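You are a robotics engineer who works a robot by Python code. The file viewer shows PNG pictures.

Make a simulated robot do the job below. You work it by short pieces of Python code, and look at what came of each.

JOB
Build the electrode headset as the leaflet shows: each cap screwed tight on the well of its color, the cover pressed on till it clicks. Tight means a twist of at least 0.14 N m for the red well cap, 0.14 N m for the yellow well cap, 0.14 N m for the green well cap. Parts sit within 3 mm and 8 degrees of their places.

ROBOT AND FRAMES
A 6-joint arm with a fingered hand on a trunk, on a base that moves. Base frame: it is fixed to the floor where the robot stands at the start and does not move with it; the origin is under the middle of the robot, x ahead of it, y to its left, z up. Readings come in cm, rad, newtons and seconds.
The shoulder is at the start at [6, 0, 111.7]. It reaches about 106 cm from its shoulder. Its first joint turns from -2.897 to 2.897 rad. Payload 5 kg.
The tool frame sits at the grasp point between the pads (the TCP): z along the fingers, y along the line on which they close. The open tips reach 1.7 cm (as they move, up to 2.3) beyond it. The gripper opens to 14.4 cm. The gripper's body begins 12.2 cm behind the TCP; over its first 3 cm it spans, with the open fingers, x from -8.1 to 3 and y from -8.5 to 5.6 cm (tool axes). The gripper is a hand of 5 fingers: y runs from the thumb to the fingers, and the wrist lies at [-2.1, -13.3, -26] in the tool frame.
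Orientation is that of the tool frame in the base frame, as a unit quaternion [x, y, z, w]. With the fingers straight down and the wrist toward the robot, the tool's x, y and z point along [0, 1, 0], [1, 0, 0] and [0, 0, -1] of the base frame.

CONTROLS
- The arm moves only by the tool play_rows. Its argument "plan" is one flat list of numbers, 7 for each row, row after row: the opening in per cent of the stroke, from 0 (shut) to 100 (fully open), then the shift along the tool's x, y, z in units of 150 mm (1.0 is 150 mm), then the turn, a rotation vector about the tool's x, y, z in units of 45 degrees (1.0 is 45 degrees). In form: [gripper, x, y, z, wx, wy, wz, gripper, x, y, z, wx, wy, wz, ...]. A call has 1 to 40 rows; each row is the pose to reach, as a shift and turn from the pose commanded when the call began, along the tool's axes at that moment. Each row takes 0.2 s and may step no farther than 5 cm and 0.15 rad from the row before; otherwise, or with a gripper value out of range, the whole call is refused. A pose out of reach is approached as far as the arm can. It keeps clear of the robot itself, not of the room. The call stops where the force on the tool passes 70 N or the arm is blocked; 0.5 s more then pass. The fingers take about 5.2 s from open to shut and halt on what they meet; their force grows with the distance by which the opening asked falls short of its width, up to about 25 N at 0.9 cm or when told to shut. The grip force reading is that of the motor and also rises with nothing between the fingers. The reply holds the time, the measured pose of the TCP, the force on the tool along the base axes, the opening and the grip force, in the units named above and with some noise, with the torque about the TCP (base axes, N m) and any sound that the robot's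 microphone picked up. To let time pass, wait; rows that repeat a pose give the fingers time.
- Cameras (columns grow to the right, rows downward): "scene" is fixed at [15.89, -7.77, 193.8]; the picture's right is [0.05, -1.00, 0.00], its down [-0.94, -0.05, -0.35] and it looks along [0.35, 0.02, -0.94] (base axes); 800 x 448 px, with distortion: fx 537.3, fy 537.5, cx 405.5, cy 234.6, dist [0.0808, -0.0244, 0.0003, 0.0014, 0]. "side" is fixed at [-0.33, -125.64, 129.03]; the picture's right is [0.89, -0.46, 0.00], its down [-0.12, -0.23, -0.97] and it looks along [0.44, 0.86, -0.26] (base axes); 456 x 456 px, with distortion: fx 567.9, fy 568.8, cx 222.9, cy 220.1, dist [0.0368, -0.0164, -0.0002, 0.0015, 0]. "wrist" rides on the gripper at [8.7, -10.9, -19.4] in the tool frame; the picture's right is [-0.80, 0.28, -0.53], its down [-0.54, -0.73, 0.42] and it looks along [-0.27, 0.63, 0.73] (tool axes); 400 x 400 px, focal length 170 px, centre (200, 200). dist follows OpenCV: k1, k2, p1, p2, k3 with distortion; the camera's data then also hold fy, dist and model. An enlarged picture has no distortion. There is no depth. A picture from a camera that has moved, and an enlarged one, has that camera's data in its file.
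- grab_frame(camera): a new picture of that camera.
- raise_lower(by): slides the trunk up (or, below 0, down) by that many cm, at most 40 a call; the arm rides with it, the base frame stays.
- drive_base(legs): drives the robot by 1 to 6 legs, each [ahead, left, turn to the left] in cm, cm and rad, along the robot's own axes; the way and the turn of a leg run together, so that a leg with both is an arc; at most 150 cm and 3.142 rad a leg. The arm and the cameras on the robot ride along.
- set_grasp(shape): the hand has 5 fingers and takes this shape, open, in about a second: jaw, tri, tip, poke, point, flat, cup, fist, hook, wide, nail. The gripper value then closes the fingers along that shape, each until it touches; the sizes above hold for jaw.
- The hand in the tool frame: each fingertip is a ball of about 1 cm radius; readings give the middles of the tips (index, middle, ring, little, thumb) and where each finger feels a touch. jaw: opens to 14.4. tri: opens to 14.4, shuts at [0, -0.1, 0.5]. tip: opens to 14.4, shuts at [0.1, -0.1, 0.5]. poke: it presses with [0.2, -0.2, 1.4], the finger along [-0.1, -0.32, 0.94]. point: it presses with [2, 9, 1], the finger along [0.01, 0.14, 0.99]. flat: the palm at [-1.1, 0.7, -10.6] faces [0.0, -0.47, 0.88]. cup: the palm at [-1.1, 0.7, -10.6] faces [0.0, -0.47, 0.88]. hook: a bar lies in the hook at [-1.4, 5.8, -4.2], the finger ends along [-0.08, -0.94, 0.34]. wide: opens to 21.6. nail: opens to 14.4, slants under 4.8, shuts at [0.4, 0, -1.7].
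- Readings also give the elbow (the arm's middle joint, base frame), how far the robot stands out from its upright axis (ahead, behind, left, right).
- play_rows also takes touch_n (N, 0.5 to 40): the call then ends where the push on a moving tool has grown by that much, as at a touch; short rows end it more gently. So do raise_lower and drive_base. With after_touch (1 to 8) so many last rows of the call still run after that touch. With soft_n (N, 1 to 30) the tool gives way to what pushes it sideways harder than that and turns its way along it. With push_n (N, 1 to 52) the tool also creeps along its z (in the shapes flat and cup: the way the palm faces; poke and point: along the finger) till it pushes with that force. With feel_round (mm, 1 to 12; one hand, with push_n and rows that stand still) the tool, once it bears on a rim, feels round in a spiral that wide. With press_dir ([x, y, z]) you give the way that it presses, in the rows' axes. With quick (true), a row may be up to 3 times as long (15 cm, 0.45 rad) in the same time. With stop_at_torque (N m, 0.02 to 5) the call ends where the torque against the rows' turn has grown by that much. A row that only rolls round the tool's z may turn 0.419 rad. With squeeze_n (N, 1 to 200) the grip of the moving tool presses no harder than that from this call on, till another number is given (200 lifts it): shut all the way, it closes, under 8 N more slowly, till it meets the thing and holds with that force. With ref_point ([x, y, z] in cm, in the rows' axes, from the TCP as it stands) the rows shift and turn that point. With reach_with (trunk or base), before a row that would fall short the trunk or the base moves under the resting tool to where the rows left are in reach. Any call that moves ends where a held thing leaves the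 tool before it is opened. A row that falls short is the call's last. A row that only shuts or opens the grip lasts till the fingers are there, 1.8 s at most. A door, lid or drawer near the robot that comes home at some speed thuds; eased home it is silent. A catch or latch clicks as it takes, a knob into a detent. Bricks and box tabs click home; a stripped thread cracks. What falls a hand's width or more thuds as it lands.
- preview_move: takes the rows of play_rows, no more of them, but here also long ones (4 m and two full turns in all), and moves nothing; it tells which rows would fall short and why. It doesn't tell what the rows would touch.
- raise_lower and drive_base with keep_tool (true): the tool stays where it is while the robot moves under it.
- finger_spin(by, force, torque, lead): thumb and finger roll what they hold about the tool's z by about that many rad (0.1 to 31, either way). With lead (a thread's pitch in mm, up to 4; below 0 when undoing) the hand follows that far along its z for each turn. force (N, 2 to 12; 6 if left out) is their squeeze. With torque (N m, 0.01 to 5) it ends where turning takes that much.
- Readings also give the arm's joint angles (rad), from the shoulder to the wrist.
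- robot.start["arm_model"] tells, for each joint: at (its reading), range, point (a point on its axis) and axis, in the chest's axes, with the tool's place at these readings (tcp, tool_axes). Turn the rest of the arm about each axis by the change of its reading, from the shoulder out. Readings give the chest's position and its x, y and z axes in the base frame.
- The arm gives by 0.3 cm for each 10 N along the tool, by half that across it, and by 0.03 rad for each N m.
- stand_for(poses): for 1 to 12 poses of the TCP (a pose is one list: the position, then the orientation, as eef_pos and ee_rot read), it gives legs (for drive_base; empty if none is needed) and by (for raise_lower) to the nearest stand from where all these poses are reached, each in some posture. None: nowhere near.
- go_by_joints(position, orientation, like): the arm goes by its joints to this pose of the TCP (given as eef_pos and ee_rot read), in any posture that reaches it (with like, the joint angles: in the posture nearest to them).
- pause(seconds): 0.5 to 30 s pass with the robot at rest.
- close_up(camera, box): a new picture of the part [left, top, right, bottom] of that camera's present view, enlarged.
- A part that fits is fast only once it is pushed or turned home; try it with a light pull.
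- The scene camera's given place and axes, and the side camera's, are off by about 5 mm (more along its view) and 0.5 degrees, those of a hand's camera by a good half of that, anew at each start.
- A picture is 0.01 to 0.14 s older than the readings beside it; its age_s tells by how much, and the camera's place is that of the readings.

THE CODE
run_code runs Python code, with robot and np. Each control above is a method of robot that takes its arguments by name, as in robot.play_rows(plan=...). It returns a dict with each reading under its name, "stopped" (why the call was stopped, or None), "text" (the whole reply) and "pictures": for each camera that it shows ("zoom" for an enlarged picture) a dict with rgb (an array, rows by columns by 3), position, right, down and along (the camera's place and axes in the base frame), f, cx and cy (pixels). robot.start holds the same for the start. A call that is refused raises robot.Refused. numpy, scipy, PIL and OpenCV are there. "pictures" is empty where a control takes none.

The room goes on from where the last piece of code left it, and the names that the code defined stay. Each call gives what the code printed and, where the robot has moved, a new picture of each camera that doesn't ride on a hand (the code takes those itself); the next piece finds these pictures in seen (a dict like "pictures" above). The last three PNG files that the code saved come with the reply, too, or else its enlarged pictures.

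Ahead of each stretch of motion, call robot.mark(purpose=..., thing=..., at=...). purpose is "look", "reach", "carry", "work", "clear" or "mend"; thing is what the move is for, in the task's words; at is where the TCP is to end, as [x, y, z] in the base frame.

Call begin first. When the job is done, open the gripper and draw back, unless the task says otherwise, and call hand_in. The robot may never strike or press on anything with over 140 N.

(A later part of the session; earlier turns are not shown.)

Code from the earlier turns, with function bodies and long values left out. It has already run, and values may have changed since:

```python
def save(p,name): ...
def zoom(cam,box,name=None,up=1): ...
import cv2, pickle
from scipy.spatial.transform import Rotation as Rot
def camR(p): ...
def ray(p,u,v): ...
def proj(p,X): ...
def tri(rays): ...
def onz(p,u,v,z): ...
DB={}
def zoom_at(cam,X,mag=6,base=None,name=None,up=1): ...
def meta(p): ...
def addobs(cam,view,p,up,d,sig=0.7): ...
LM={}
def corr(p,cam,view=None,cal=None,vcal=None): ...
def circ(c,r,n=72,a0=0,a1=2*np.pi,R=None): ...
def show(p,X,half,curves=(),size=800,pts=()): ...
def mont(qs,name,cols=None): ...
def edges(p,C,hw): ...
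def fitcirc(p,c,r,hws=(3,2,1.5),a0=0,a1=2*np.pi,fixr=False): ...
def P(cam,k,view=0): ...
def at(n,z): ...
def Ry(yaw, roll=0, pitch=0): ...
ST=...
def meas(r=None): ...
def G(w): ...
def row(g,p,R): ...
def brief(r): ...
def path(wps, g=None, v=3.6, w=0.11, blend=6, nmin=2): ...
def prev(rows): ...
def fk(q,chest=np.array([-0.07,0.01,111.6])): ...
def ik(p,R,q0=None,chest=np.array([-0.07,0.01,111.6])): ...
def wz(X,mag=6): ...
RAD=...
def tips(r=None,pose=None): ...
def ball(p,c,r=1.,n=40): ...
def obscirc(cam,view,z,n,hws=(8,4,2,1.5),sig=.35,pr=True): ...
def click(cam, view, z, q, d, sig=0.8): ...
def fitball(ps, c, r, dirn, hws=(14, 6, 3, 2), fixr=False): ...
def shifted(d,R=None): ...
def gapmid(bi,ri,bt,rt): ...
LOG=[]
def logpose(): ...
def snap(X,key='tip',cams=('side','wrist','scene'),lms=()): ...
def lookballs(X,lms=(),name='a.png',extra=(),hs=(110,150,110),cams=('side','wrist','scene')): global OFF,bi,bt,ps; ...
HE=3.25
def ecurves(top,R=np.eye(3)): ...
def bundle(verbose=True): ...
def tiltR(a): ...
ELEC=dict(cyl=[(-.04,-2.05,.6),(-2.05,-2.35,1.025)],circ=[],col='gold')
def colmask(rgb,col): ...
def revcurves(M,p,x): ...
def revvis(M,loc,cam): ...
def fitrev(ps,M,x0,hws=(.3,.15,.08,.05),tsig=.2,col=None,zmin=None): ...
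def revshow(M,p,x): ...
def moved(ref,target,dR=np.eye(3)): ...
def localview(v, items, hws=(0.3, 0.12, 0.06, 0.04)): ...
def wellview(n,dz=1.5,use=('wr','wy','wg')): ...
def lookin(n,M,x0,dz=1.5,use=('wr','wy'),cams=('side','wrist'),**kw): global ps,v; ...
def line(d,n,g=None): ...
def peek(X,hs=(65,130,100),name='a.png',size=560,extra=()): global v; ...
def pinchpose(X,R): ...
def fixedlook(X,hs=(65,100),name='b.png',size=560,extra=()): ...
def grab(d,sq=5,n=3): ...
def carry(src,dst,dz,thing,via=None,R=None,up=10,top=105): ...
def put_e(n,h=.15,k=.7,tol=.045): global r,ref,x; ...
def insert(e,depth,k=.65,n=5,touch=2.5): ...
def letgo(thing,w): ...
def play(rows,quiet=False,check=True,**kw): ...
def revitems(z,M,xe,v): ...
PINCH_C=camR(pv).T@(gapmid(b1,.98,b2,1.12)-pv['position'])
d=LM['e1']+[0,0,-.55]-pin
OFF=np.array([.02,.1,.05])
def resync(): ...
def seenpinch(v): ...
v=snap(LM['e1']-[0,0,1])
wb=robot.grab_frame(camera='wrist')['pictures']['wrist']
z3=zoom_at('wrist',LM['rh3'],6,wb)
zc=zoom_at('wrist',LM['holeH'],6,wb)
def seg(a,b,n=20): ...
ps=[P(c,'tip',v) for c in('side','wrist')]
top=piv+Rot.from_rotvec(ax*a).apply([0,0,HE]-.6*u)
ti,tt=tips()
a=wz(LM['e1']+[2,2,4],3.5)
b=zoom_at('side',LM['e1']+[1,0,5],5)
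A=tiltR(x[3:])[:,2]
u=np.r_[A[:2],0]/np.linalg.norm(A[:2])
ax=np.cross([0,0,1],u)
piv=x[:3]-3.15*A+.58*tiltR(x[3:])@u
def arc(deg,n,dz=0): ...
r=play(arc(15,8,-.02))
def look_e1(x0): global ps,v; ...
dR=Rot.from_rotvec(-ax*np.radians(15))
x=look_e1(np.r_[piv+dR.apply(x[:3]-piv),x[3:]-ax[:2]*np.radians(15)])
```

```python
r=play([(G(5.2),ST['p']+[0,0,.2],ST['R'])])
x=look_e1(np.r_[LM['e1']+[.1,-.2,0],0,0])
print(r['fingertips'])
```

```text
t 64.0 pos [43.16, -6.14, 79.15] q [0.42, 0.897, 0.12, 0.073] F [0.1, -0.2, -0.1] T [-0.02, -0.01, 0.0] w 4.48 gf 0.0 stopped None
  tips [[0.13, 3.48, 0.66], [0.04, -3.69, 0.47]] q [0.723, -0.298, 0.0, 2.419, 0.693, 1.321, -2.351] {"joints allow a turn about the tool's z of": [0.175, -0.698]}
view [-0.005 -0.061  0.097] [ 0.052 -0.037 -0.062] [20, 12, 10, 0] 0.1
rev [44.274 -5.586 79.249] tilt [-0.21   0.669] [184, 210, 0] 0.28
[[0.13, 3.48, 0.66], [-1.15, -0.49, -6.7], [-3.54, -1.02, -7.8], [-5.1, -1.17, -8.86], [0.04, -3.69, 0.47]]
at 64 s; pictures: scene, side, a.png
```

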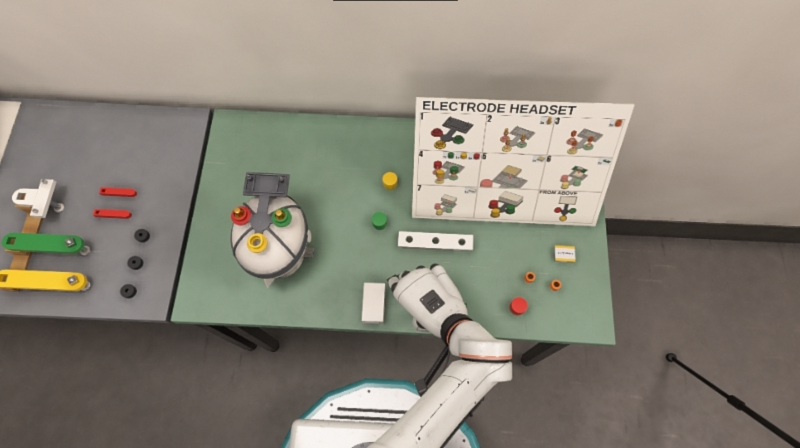

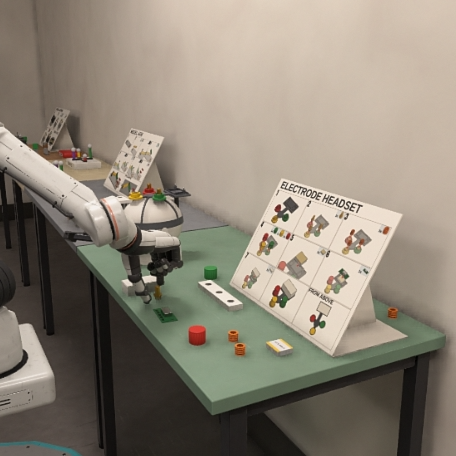

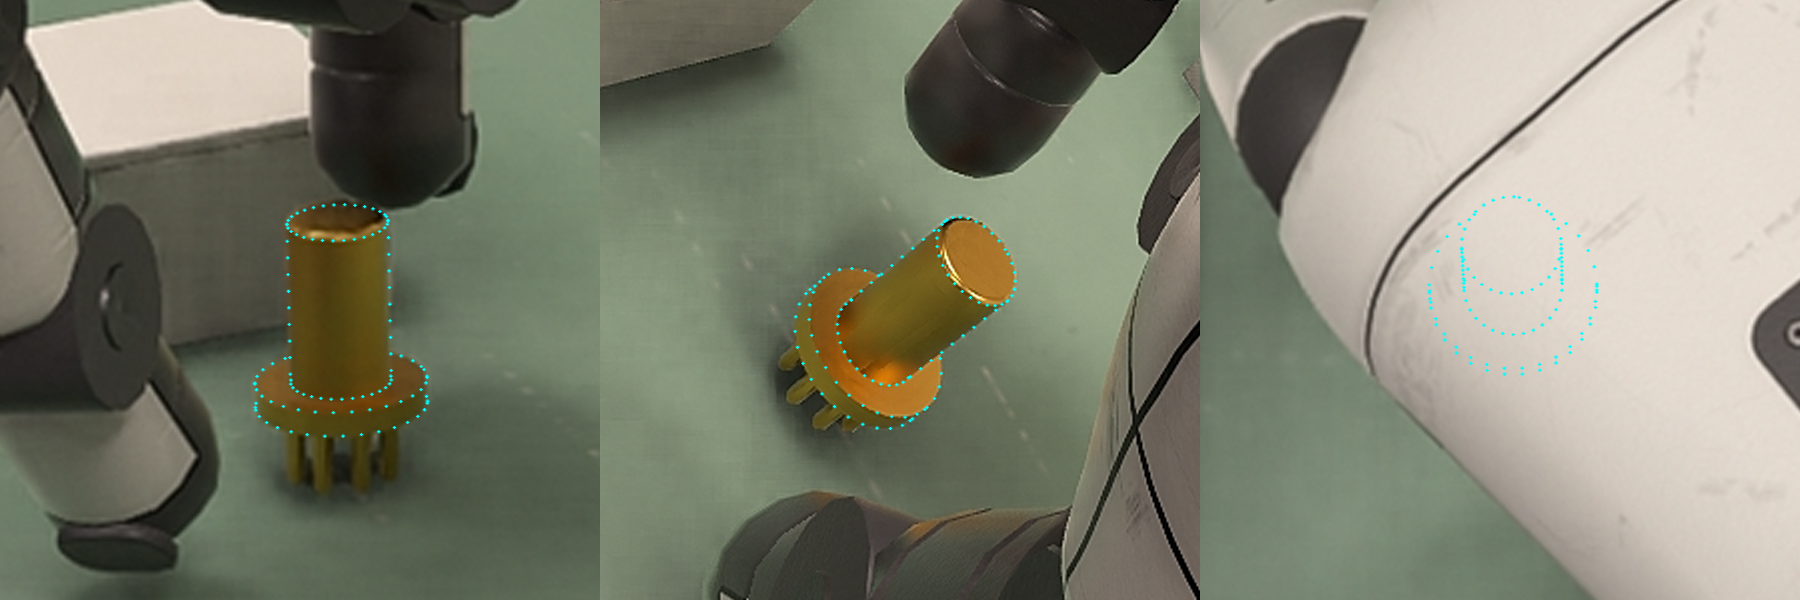

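```python
LM['e1']=np.r_[x[:2]-[.015,0],LM['e1'][2]]
d=LM['e1']+[0,0,-.62]-seenpinch(v)
robot.mark(purpose='mend',thing='electrode',at=list(LM['e1']))
rows=path([shifted(d,Ry(40,pitch=-1.5))],g=G(3.5),v=1,w=.07)
r=play(rows+[rows[-1]])
x=look_e1(np.r_[LM['e1'],0,0]); d=np.r_[x[:2],LM['e1'][2]-.62]-seenpinch(v); print(d)
if np.linalg.norm(d)<.35:
    rows=path([shifted(d*.75)],v=1); rows+=[(G(1.8),)+rows[-1][1:]]*4
    r=play(rows)
    x=look_e1(np.r_[LM['e1'],0,0]); d=np.r_[x[:2],LM['e1'][2]-.62]-seenpinch(v); print(d)
```

```text
t 65.9 pos [44.34, -5.83, 79.07] q [0.422, 0.906, 0.013, 0.007] F [0.2, 0.1, 0.5] T [-0.04, 0.01, 0.0] w 3.38 gf 0.0 stopped None
  tips [[0.04, 2.65, 0.66], [0.03, -2.91, 0.42]] q [0.52, -0.264, 0.0, 2.279, 0.44, 1.187, -1.927] {"joints allow a turn about the tool's z of": [0.349, -1.047]}
view [ 0.054 -0.033  0.038] [0.036 0.037 0.009] [20, 13, 5, 4] 0.08
rev [44.262 -5.628 79.284] tilt [0.552 1.094] [148, 195, 55] 0.37
[-0.021 -0.004  0.119]
t 68.0 pos [44.27, -5.72, 79.22] q [0.424, 0.906, 0.013, 0.006] F [0.2, 0.5, 0.6] T [0.05, -0.03, -0.01] w 1.54 gf 0.1 stopped None
  tips [[0.08, 1.87, 0.55], [-0.04, -2.06, 0.34]] q [0.52, -0.269, 0.0, 2.281, 0.44, 1.189, -1.925] {'mean force': [-0.12, 0.14, -0.12], "joints allow a turn about the tool's z of": [0.349, -1.047]}
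view [-0.015 -0.087  0.016] [ 0.07  -0.001  0.082] [20, 14, 1, 4] 0.02
rev [44.21  -5.567 79.246] tilt [-1.69   0.379] [125, 118, 35] 0.31
[ 0.088 -0.087 -0.032]
at 68 s; pictures: scene, side, a.png
```

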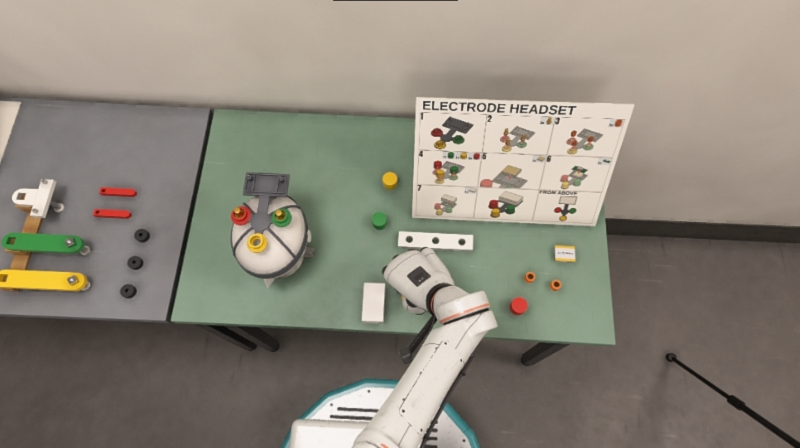

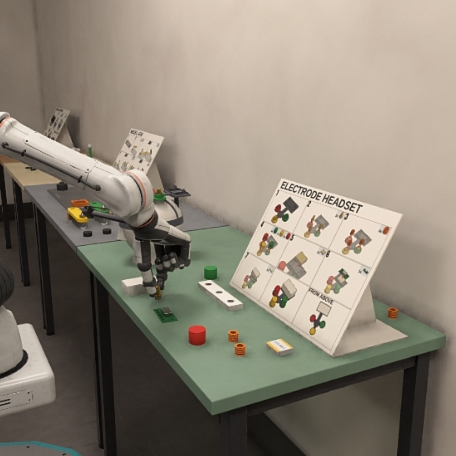

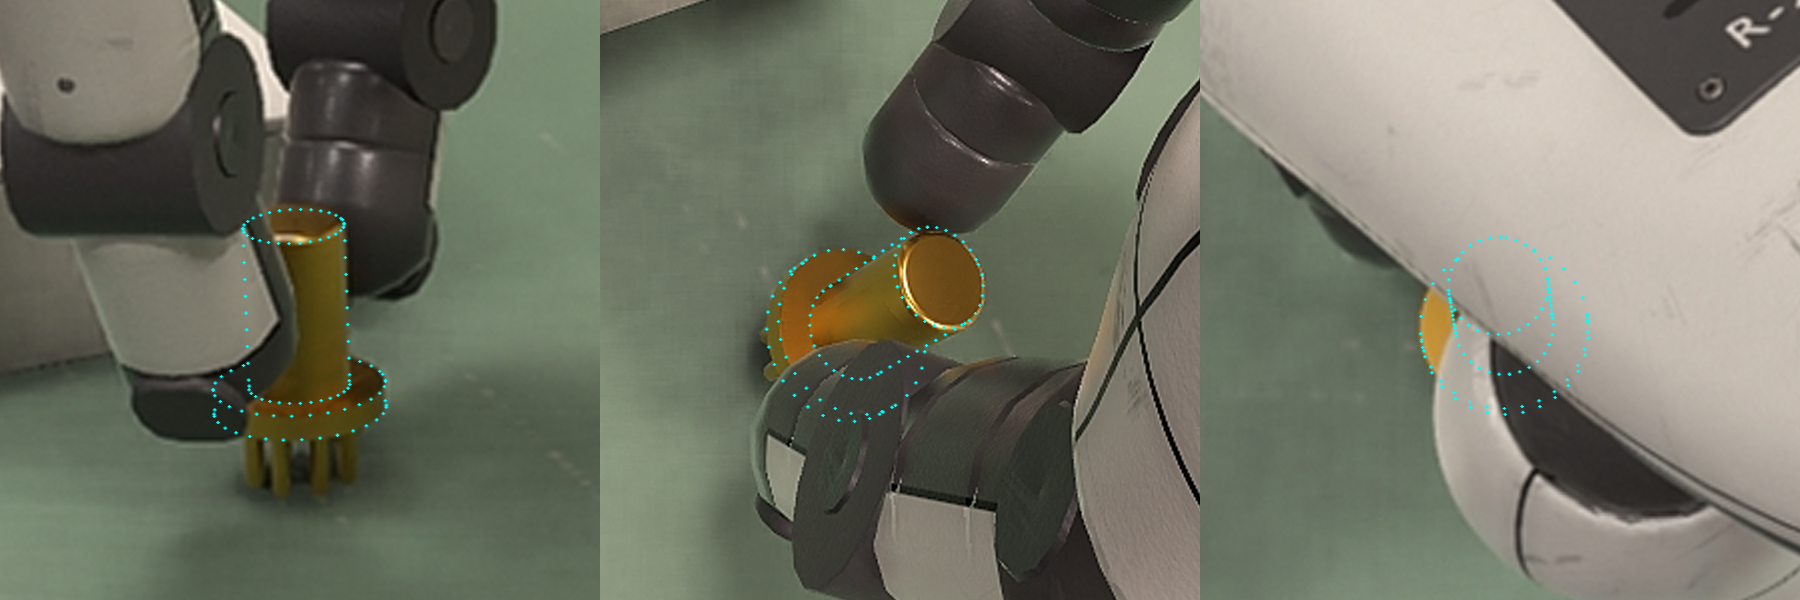

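```python
r=grab([.07,-.07,0])
x=look_e1(np.r_[LM['e1'],0,0])
```

```text
t 70.5 pos [44.34, -5.78, 79.15] q [0.424, 0.906, 0.013, 0.006] F [0.0, 0.4, 0.9] T [0.04, 0.01, 0.03] w 0.23 gf 4.8 stopped None
  tips [[0.05, 1.21, 0.72], [0.06, -1.72, 0.51]] q [0.518, -0.264, 0.0, 2.276, 0.438, 1.187, -1.922] {'mean force': [-0.01, -0.04, 1.08], 'touch': [[0.14, 0.34, 0.6], None, None, None, [-0.01, -0.83, 0.52]], "joints allow a turn about the tool's z of": [0.349, -1.047]}
view [ 0.007 -0.04   0.026] [ 0.042 -0.003 -0.049] [20, 16, 0, 5] 0.01
rev [44.08  -5.654 79.278] tilt [-1.491  0.619] [92, 101, 28] 0.22
at 71 s; pictures: scene, side, a.png
```

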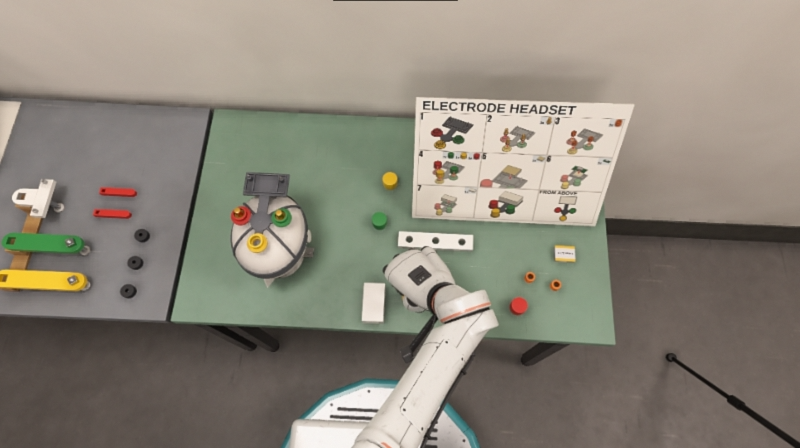

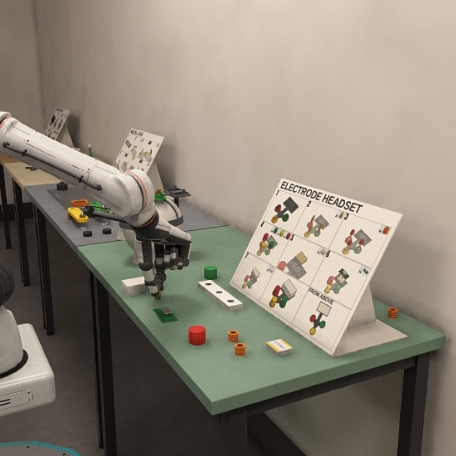

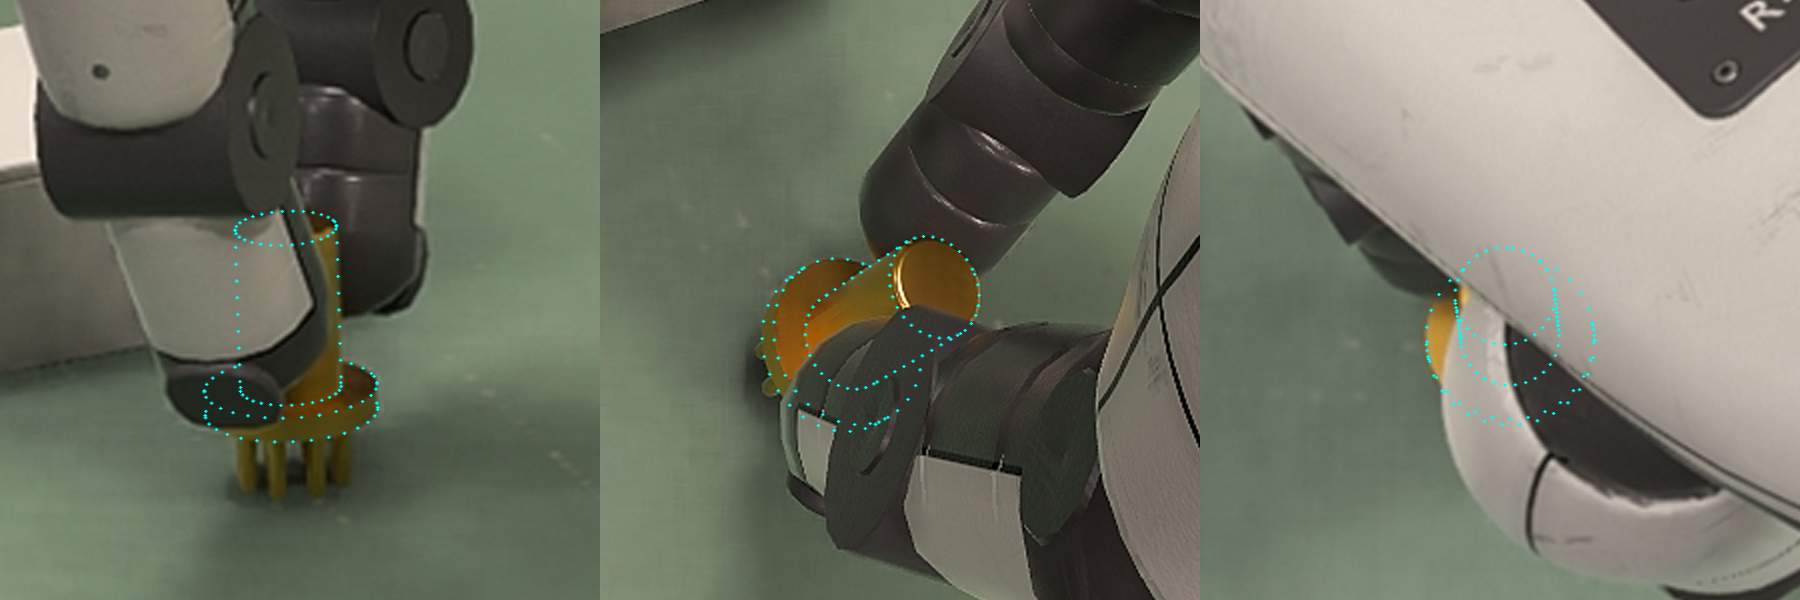

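```python
def Rz(a): return Rot.from_euler('z',a,degrees=True).as_matrix()
src=x[:3].copy()
tgt=moved(src,LM['wy']+[-.1,0,HE+.5],Rz(-40))
robot.mark(purpose='carry',thing='electrode',at=list(tgt[0]))
rows=path([moved(src,src+[0,0,8]),moved(src,[52,2,104],Rz(-12)),moved(src,np.r_[LM['wy'][:2],105.5],Rz(-40)),tgt],blend=8)
r=play(rows+[rows[-1]])
x=lookin('wy',ELEC,np.r_[LM['wy']+[0,0,HE+.45],0,0.0],1.6); ref=x[:3]-2.35*tiltR(x[3:])[:,2]; print(ref-LM['wy'])
```

```text
t 75.0 pos [49.57, 23.16, 99.52] q [0.704, 0.71, 0.012, 0.009] F [0.7, -0.8, 0.2] T [0.01, 0.0, -0.02] w 0.21 gf 5.1 stopped None
  tips [[0.05, 1.21, 0.72], [0.06, -1.72, 0.51]] q [-0.614, -0.248, 0.0, 1.761, -0.764, 1.272, 0.349] {'touch': [[0.21, 0.38, 0.61], None, None, None, [-0.04, -0.8, 0.55]], "joints allow a turn about the tool's z of": [1.396, -2.269]}
view [-0.033  0.024  0.077] [-0.046  0.009  0.025] [40, 72] 0.23
rev [49.107 23.517 99.524] tilt [-0.535  2.248] [112, 102] 0.26
[-0.276  0.089  1.172]
at 75 s; pictures: scene, side, a.png
```

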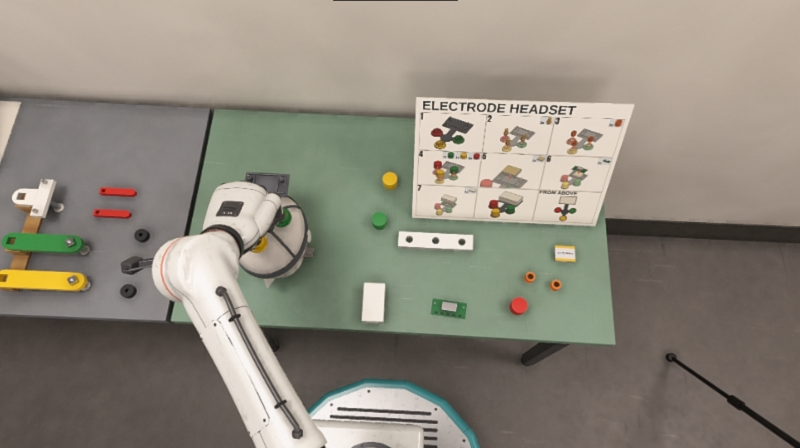

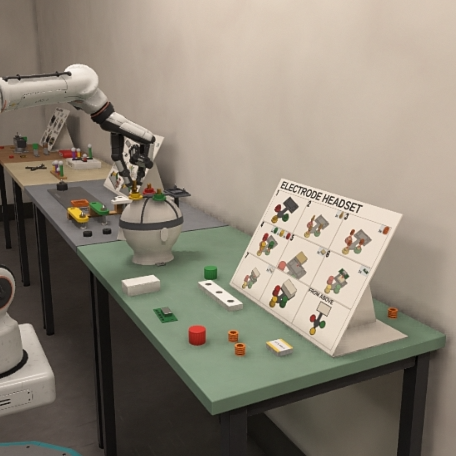

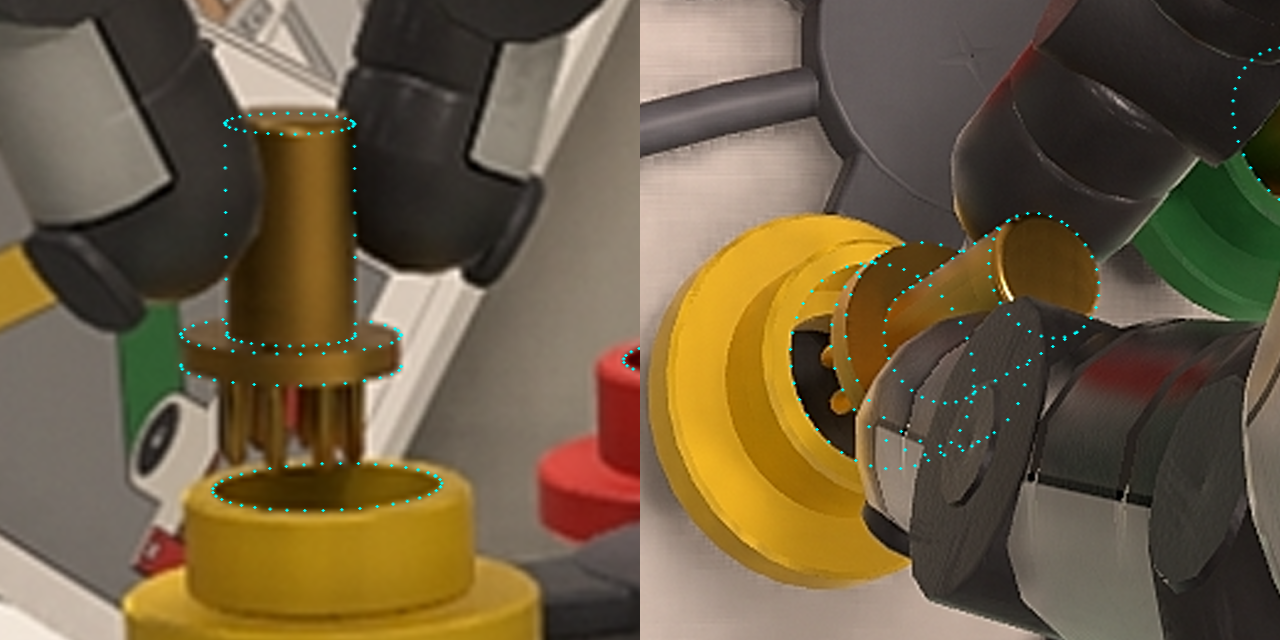

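```python
ok=put_e('wy',.12,.6)
```

```text
view [-0.075  0.005  0.024] [-0.013 -0.048 -0.022] [43, 71] 0.2
rev [49.096 23.351 98.435] tilt [1.643 0.05 ] [107, 102] 0.51
offset [-0.197  0.012  0.082]
at 77 s; pictures: scene, side, a.png
```

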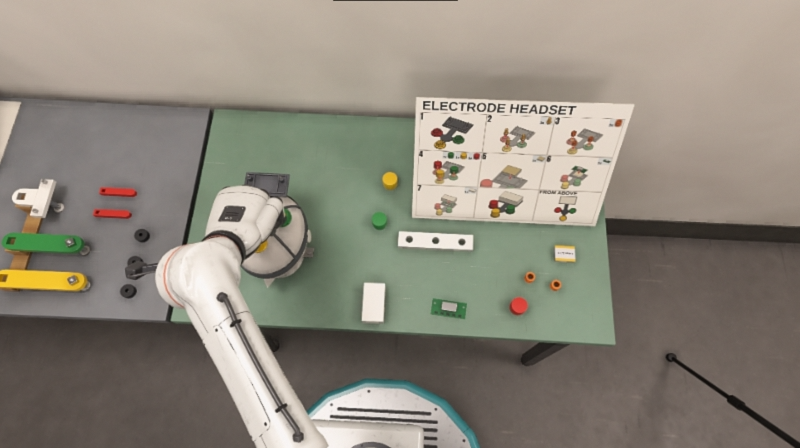

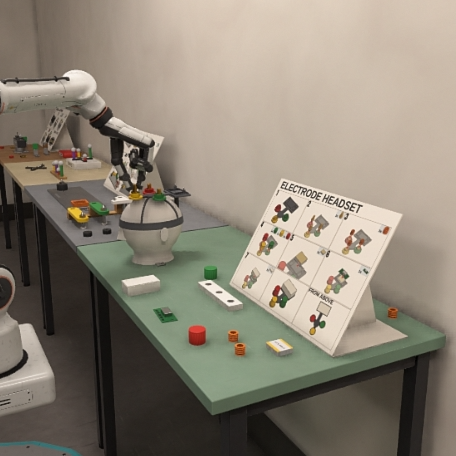

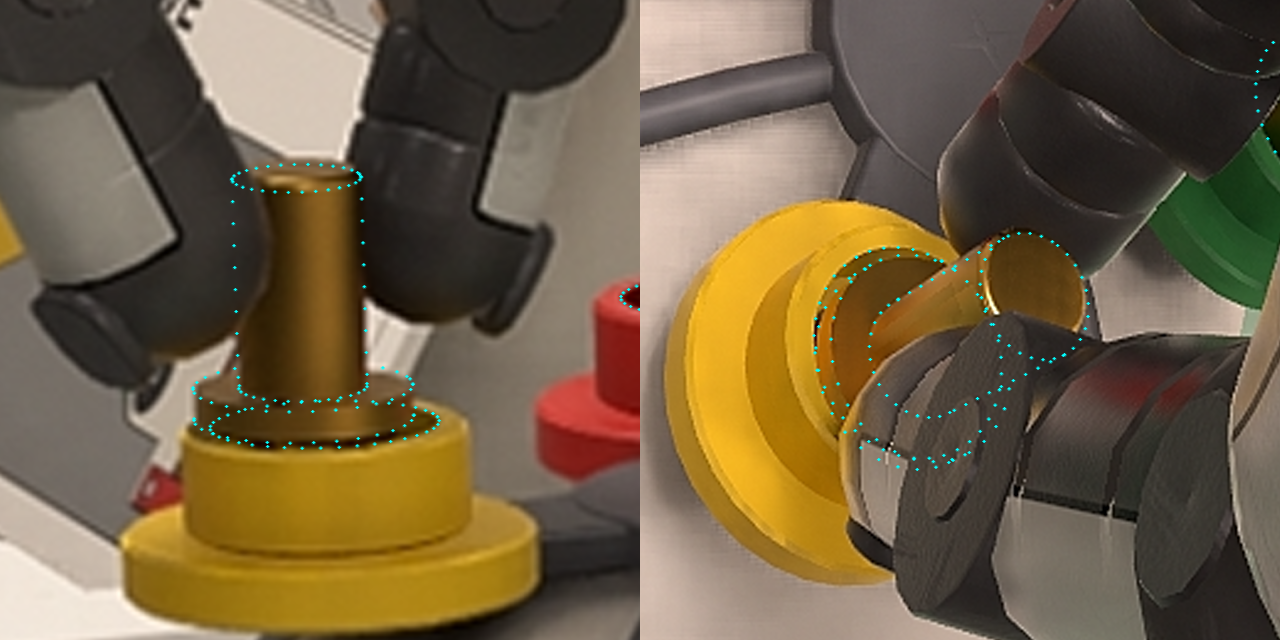

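```python
ref=ref+[.03,0,0]
ok=put_e('wy',.08,0)
if not ok and np.hypot(*(ref-LM['wy'])[:2])<.09:
    r=insert(ref-LM['wy'],.62+(ref-LM['wy'])[2]); peek(LM['wy']+[0,0,.7],name='b.png',size=480)
```

```text
view [-0.026  0.063 -0.042] [-0.056 -0.001  0.012] [46, 69] 0.19
rev [49.36  23.133 98.364] tilt [9.565 3.865] [114, 89] 0.68
offset [-0.088  0.117  0.048]
at 78 s; pictures: scene, side, a.png
```

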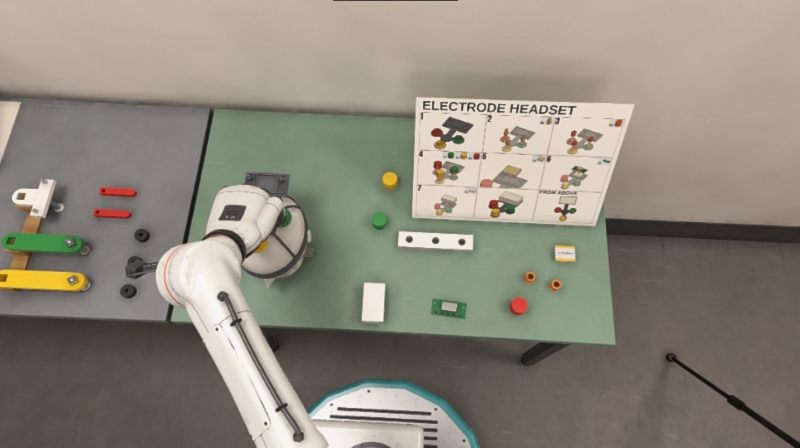

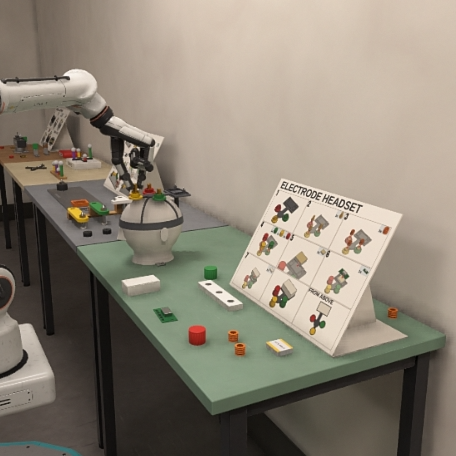

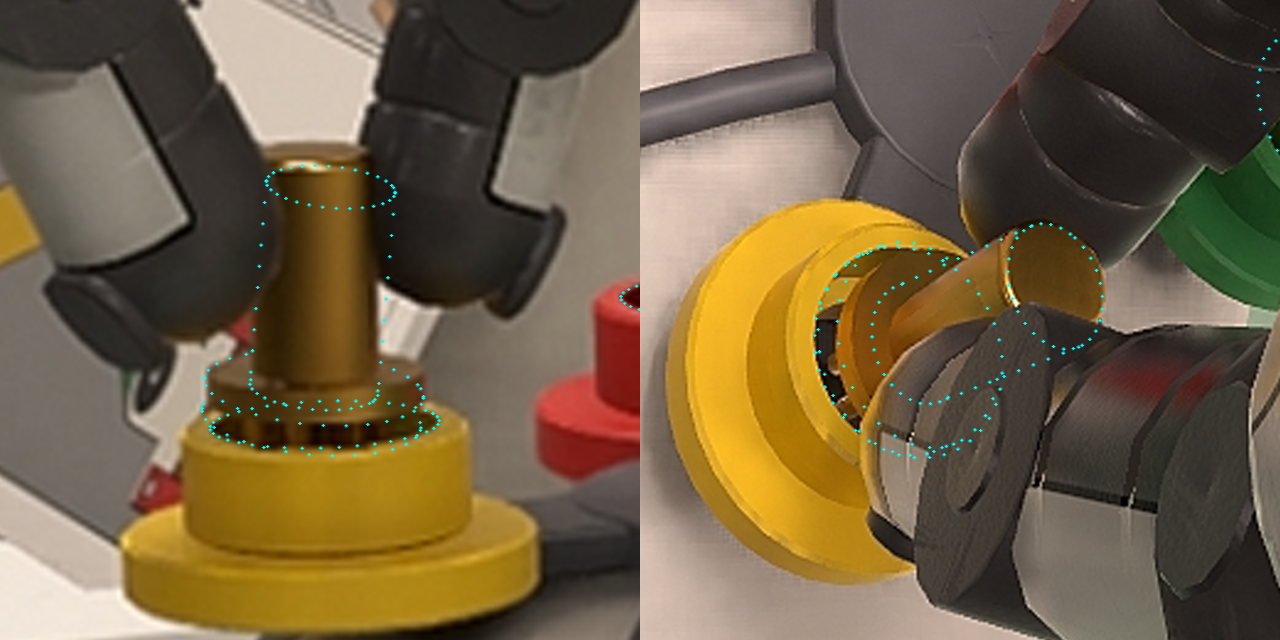

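```python
def revscore(ps,M,x):
    tot=0
    for p in ps:
        Cs,loc,cam=revcurves(M,p,x)
        for C,vv in zip(Cs,revvis(M,loc,cam)):
            e,nrm,ok=edges(p,C,2); tot+=(ok&vv&(np.linalg.norm(e-proj(p,C),axis=1)<.6)).sum()
    return tot
import io,contextlib
def fitrev_ms(ps,M,x0,**kw):
    best=None
    for d in [(0,0,0),(0,0,.17),(0,0,-.15),(.13,0,0),(-.13,0,0),(0,.15,0),(0,-.15,0)]:
        with contextlib.redirect_stdout(io.StringIO()): xx=fitrev(ps,M,np.array(x0)+np.r_[d,0,0],hws=(.14,.08,.05,.04),tsig=.01,**kw)
        s=revscore(ps,M,xx)
        if best is None or s>best[0]: best=(s,xx)
    return fitrev(ps,M,best[1],hws=(.05,.04),tsig=.1,**kw)
def lookin(n,M,x0,dz=1.5,use=('wr','wy'),cams=('side','wrist'),**kw):
    global ps,v
    v=wellview(n,dz,set(use)|{n}); ps=[P(c,'tip',v) for c in cams]
    x=fitrev_ms(ps,M,x0,**kw)
    mont([show(p,LM[n]+[0,0,dz],h,revshow(M,p,x)+[circ(LM[k],1.07,40) for k in('wr','wy','wg')],600) for p,h in zip(ps,(65,130,100))],'a.png')
    return x
x=lookin('wy',ELEC,np.r_[LM['wy']+[0,0,2.5],0,0],1.0); ref=x[:3]-2.35*tiltR(x[3:])[:,2]; print(ref-LM['wy'])
for c_,R_,(mp,mR),wp,q in LOG[-5:]: print(c_,mp,wp['position'])
```

```text
view [-0.026  0.063 -0.041] [-0.056  0.     0.017] [47, 69] 0.19
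rev [49.217 23.31  98.604] tilt [-0.319  1.094] [101, 104] 0.25
[-0.118 -0.109  0.251]
[43.929 -5.542 79.182] [43.69 -5.81 79.02] [29.49 -6.44 98.18]
[49.255 22.858 99.64 ] [49.57 23.16 99.52] [ 37.8   31.87 118.65]
[49.471 22.755 98.59 ] [49.34 22.97 98.59] [ 37.52  31.83 117.26]
[49.638 22.744 98.588] [49.49 22.94 98.66] [ 37.71  31.81 117.4 ]
[49.638 22.744 98.588] [49.49 22.94 98.66] [ 37.71  31.81 117.4 ]
at 78 s; pictures: a.png
```

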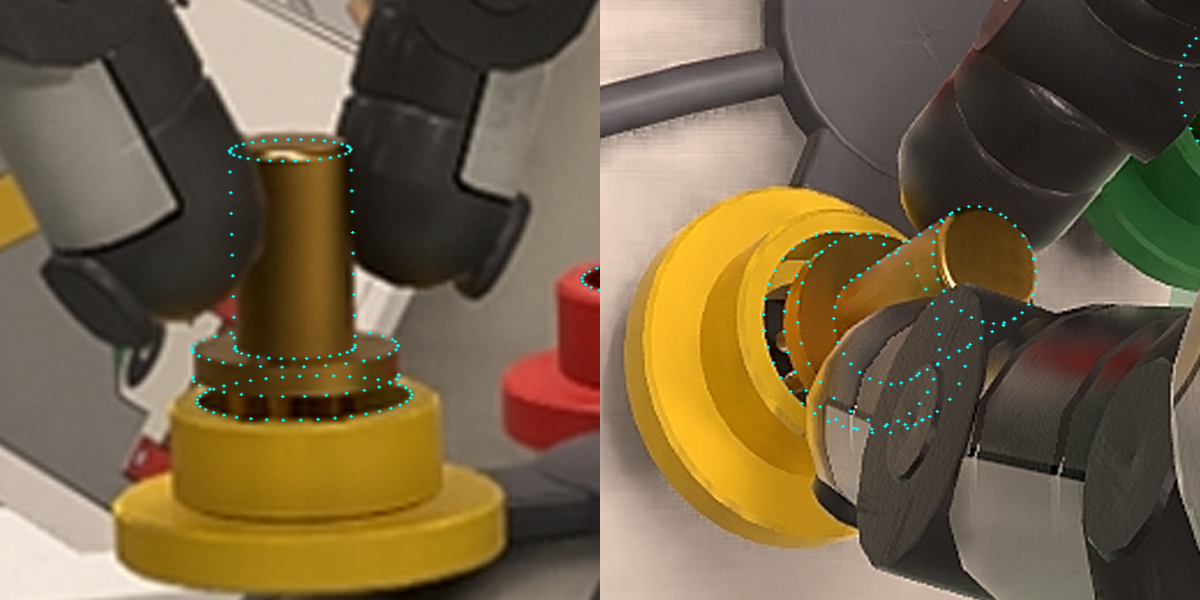

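```python
ref=LM['wy']+(ref-LM['wy'])*[.85,.85,1]
ok=put_e('wy',.1,0)
if not ok and np.hypot(*(ref-LM['wy'])[:2])<.09:
    r=insert(ref-LM['wy'],.62+(ref-LM['wy'])[2]); peek(LM['wy']+[0,0,.7],name='b.png',size=480)
```

```text
view [-0.07   0.143 -0.087] [-0.082 -0.031  0.04 ] [30, 70] 0.1
rev [49.363 23.442 98.392] tilt [-0.237  0.618] [98, 103] 0.29
offset [0.047 0.025 0.038]
t 80.1 pos [49.55, 23.12, 97.73] q [0.708, 0.706, 0.019, 0.017] F [0.9, -0.1, -0.3] T [-0.06, -0.02, -0.01] w 0.21 gf 5.0 stopped None
  tips [[0.05, 1.21, 0.72], [0.06, -1.72, 0.51]] q [-0.623, -0.26, 0.0, 1.824, -0.784, 1.208, 0.419] {'touch': [[0.19, 0.37, 0.58], None, None, None, [-0.02, -0.79, 0.44]], "joints allow a turn about the tool's z of": [1.571, -2.269]}
at 80 s; pictures: scene, side, a.png, b.png
```

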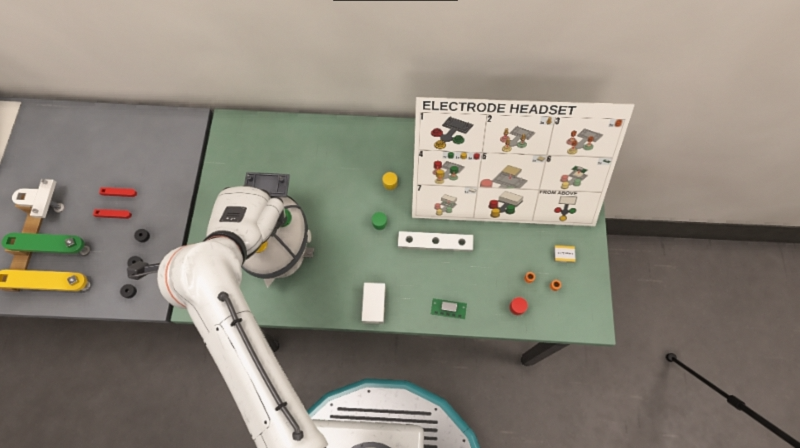

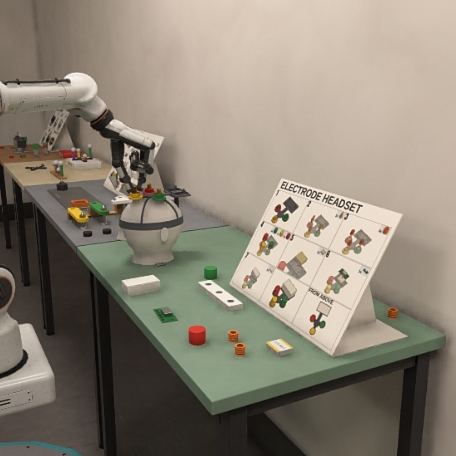

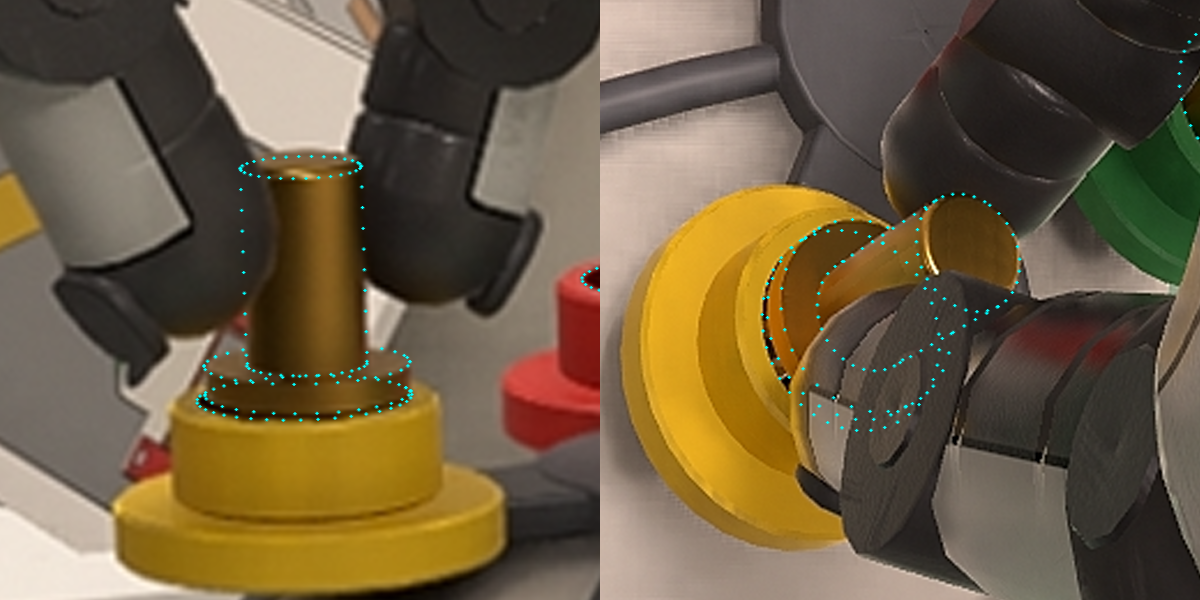

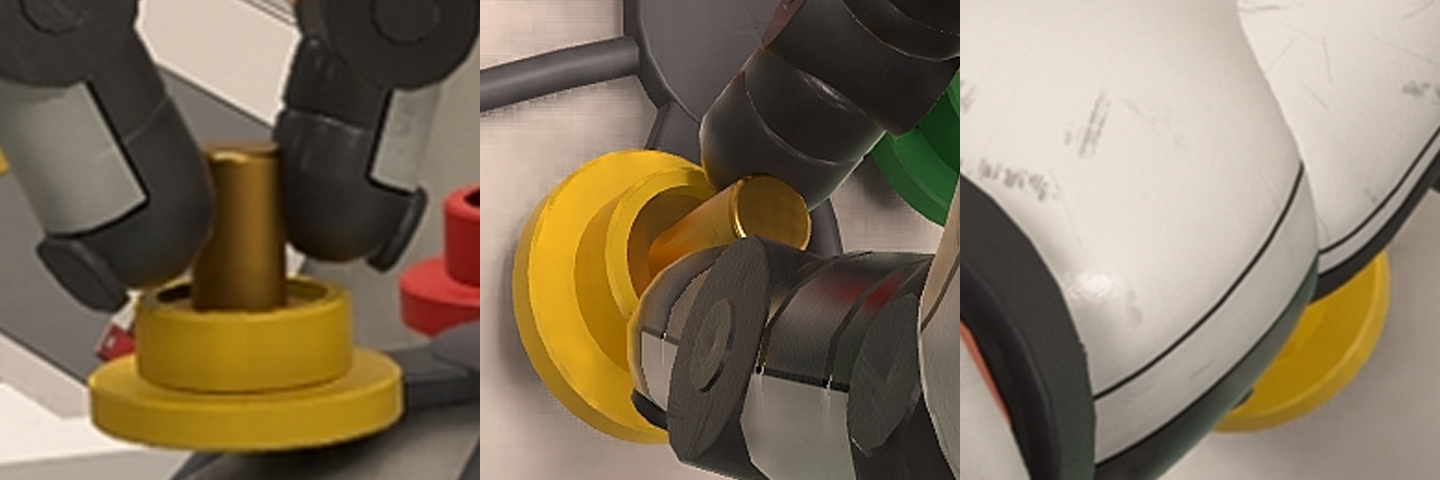

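```python
letgo('electrode',3.5); resync()
ZT=LM['e2'][2]-HE
tp,R=pinchpose(LM['s1']+[0,0,.15],Ry(0,pitch=-1.5))
robot.mark(purpose='reach',thing='spring',at=list(tp-[0,0,.45]))
rows=path([(ST['p']+[0,0,8],R),([54,2,104],R),(tp+[0,0,12],R),(tp,R)],blend=8)
r=play(rows+[rows[-1]])
def tableview(X,circs,extra_items=lambda wb:[]):
    global v,ps
    logpose(); v=snap(X); wb=robot.grab_frame(camera='wrist')['pictures']['wrist']; it=[]
    for n in circs:
        z=zoom_at('wrist',LM[n],6,wb)
        if z is not None: it.append((z,circ(LM[n],RAD[n],70),'any'))
    localview(v,it+extra_items(wb)); ps=[P(c,'tip',v) for c in('side','wrist','scene')]
    pin=seenpinch(v)
    mont([show(p,X,h,[circ(LM[n],RAD[n],40) for n in circs],560,pts=[pin]) for p,h in zip(ps,(120,160,110))],'a.png'); return pin
pin=tableview(LM['s1'],('s1','cr','rh3')); print(LM['s1']-pin)
zs_=fixedlook(LM['wy']+[3,0,.5],hs=(110,220),extra=[circ(LM[k]+[0,0,1.45],.57,20) for k in('wr','wg','wy')],size=560)
```

```text
t 87.8 pos [50.56, -33.16, 78.37] q [0.705, 0.709, 0.011, 0.009] F [0.3, 0.0, -0.1] T [0.0, 0.01, 0.0] w 3.58 gf 0.1 stopped None
  tips [[-0.03, 2.76, 0.59], [0.02, -2.87, 0.47]] q [0.859, 0.117, 0.0, 1.906, 0.489, 0.92, -1.548] {"joints allow a turn about the tool's z of": [0.524, -1.396]}
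view [ 0.036 -0.099 -0.125] [-0.025  0.08   0.016] [70, 68, 70] 0.18
[-0.285  0.082 -0.098]
at 88 s; pictures: scene, side, a.png, b.png
```

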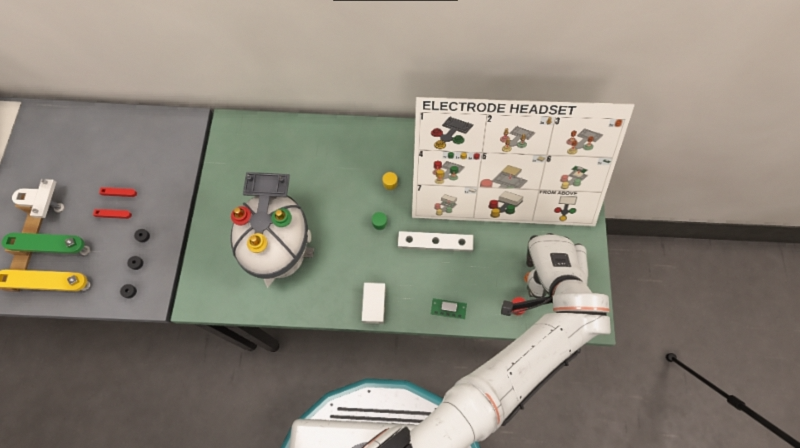

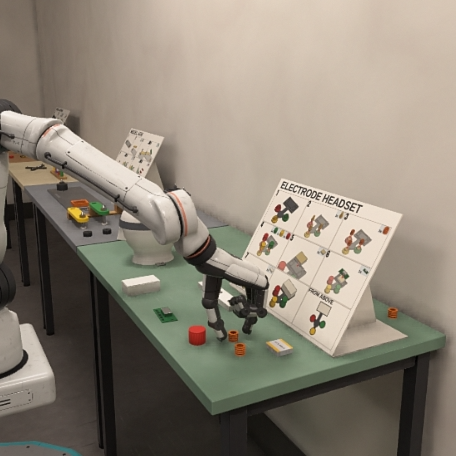

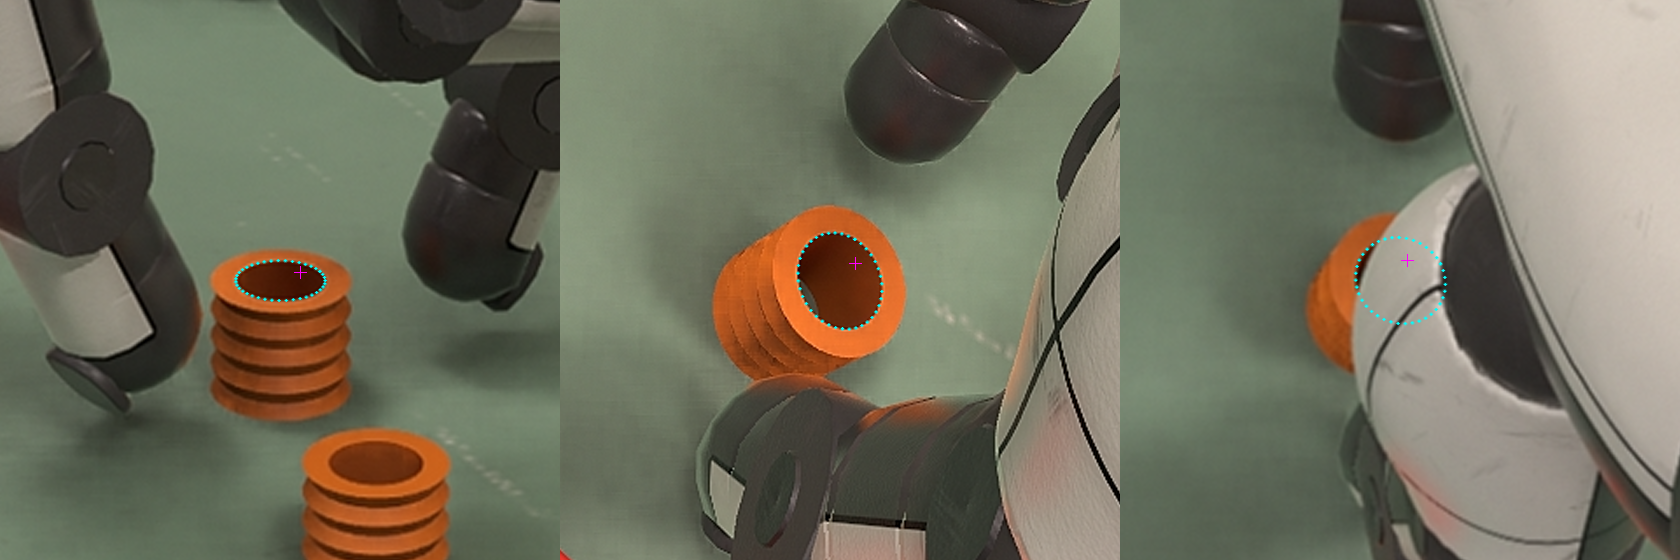

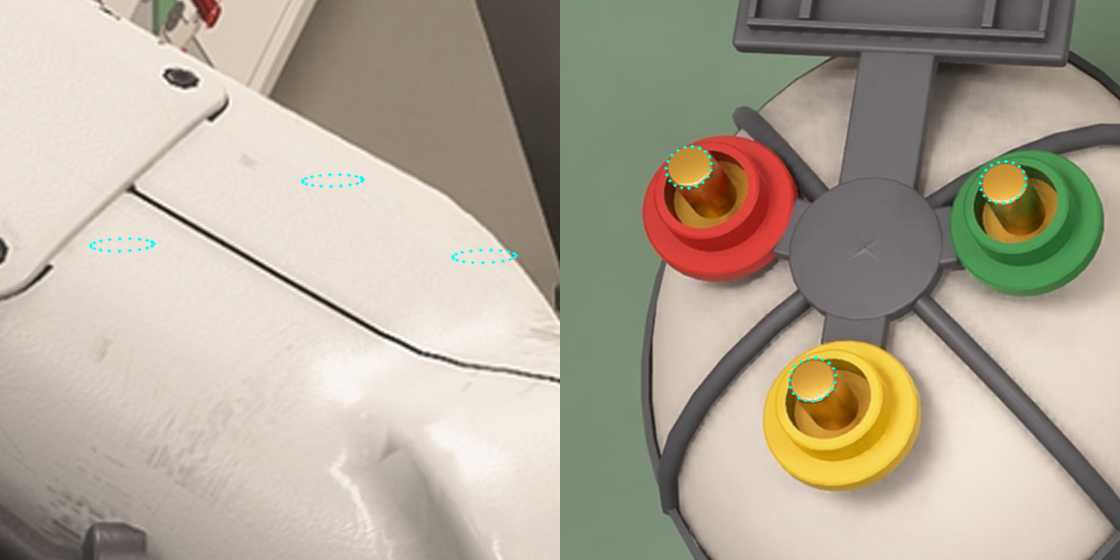

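```python
for k in('wr','wg','wy'):
    c,rr,e,ok=fitcirc(zs_[1],LM[k]+[0,0,1.42],.58,(2,1.5)); LM['top'+k]=c; print(k,c-LM[k],rr,e,ok)
d=LM['s1']+[0,0.04,-.3]-pin
r=play(path([shifted(d*[.8,.8,1])],v=1,nmin=3),touch_n=3)
pin=tableview(LM['s1'],('s1','cr','rh3')); d=LM['s1']+[0,0.04,-.3]-pin; print(d)
if np.linalg.norm(d)<.15:
    r=play([(0,ST['p'],ST['R'])]*3,squeeze_n=5); peek(LM['s1']-[0,0,.5],hs=(100,140,100),size=480)
```

```text
wr [ 0.058 -0.014  1.42 ] 0.5588818947222258 0.2974942822054281 0.9333333333333333
wg [-0.01  -0.038  1.42 ] 0.5645320746606947 0.21368729570270278 1.0
wy [0.001 0.012 1.42 ] 0.5659046703412901 0.35259104288542625 0.9333333333333333
t 88.8 pos [50.32, -32.98, 78.01] q [0.705, 0.709, 0.011, 0.009] F [0.2, 0.0, -0.7] T [-0.03, -0.02, 0.0] w 3.58 gf 0.0 stopped None
  tips [[-0.03, 2.76, 0.59], [0.02, -2.87, 0.47]] q [0.86, 0.113, 0.0, 1.918, 0.499, 0.911, -1.557] {"joints allow a turn about the tool's z of": [0.524, -1.396]}
view [-0.089 -0.062  0.041] [-0.072  0.012  0.062] [70, 70, 70] 0.2
[-0.114  0.014 -0.084]
t 90.7 pos [50.31, -32.98, 78.01] q [0.705, 0.709, 0.011, 0.009] F [-0.1, 0.3, 0.9] T [0.0, -0.02, -0.01] w 1.29 gf 4.9 stopped None
  tips [[0.07, 1.57, 0.61], [-0.05, -2.2, 0.4]] q [0.86, 0.113, 0.0, 1.918, 0.499, 0.913, -1.557] {'mean force': [0.2, 0.13, 0.11], 'touch': [[0.09, 0.73, 0.62], None, None, None, [-0.17, -1.29, 0.41]], "joints allow a turn about the tool's z of": [0.524, -1.396]}
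at 91 s; pictures: scene, side, a.png
```

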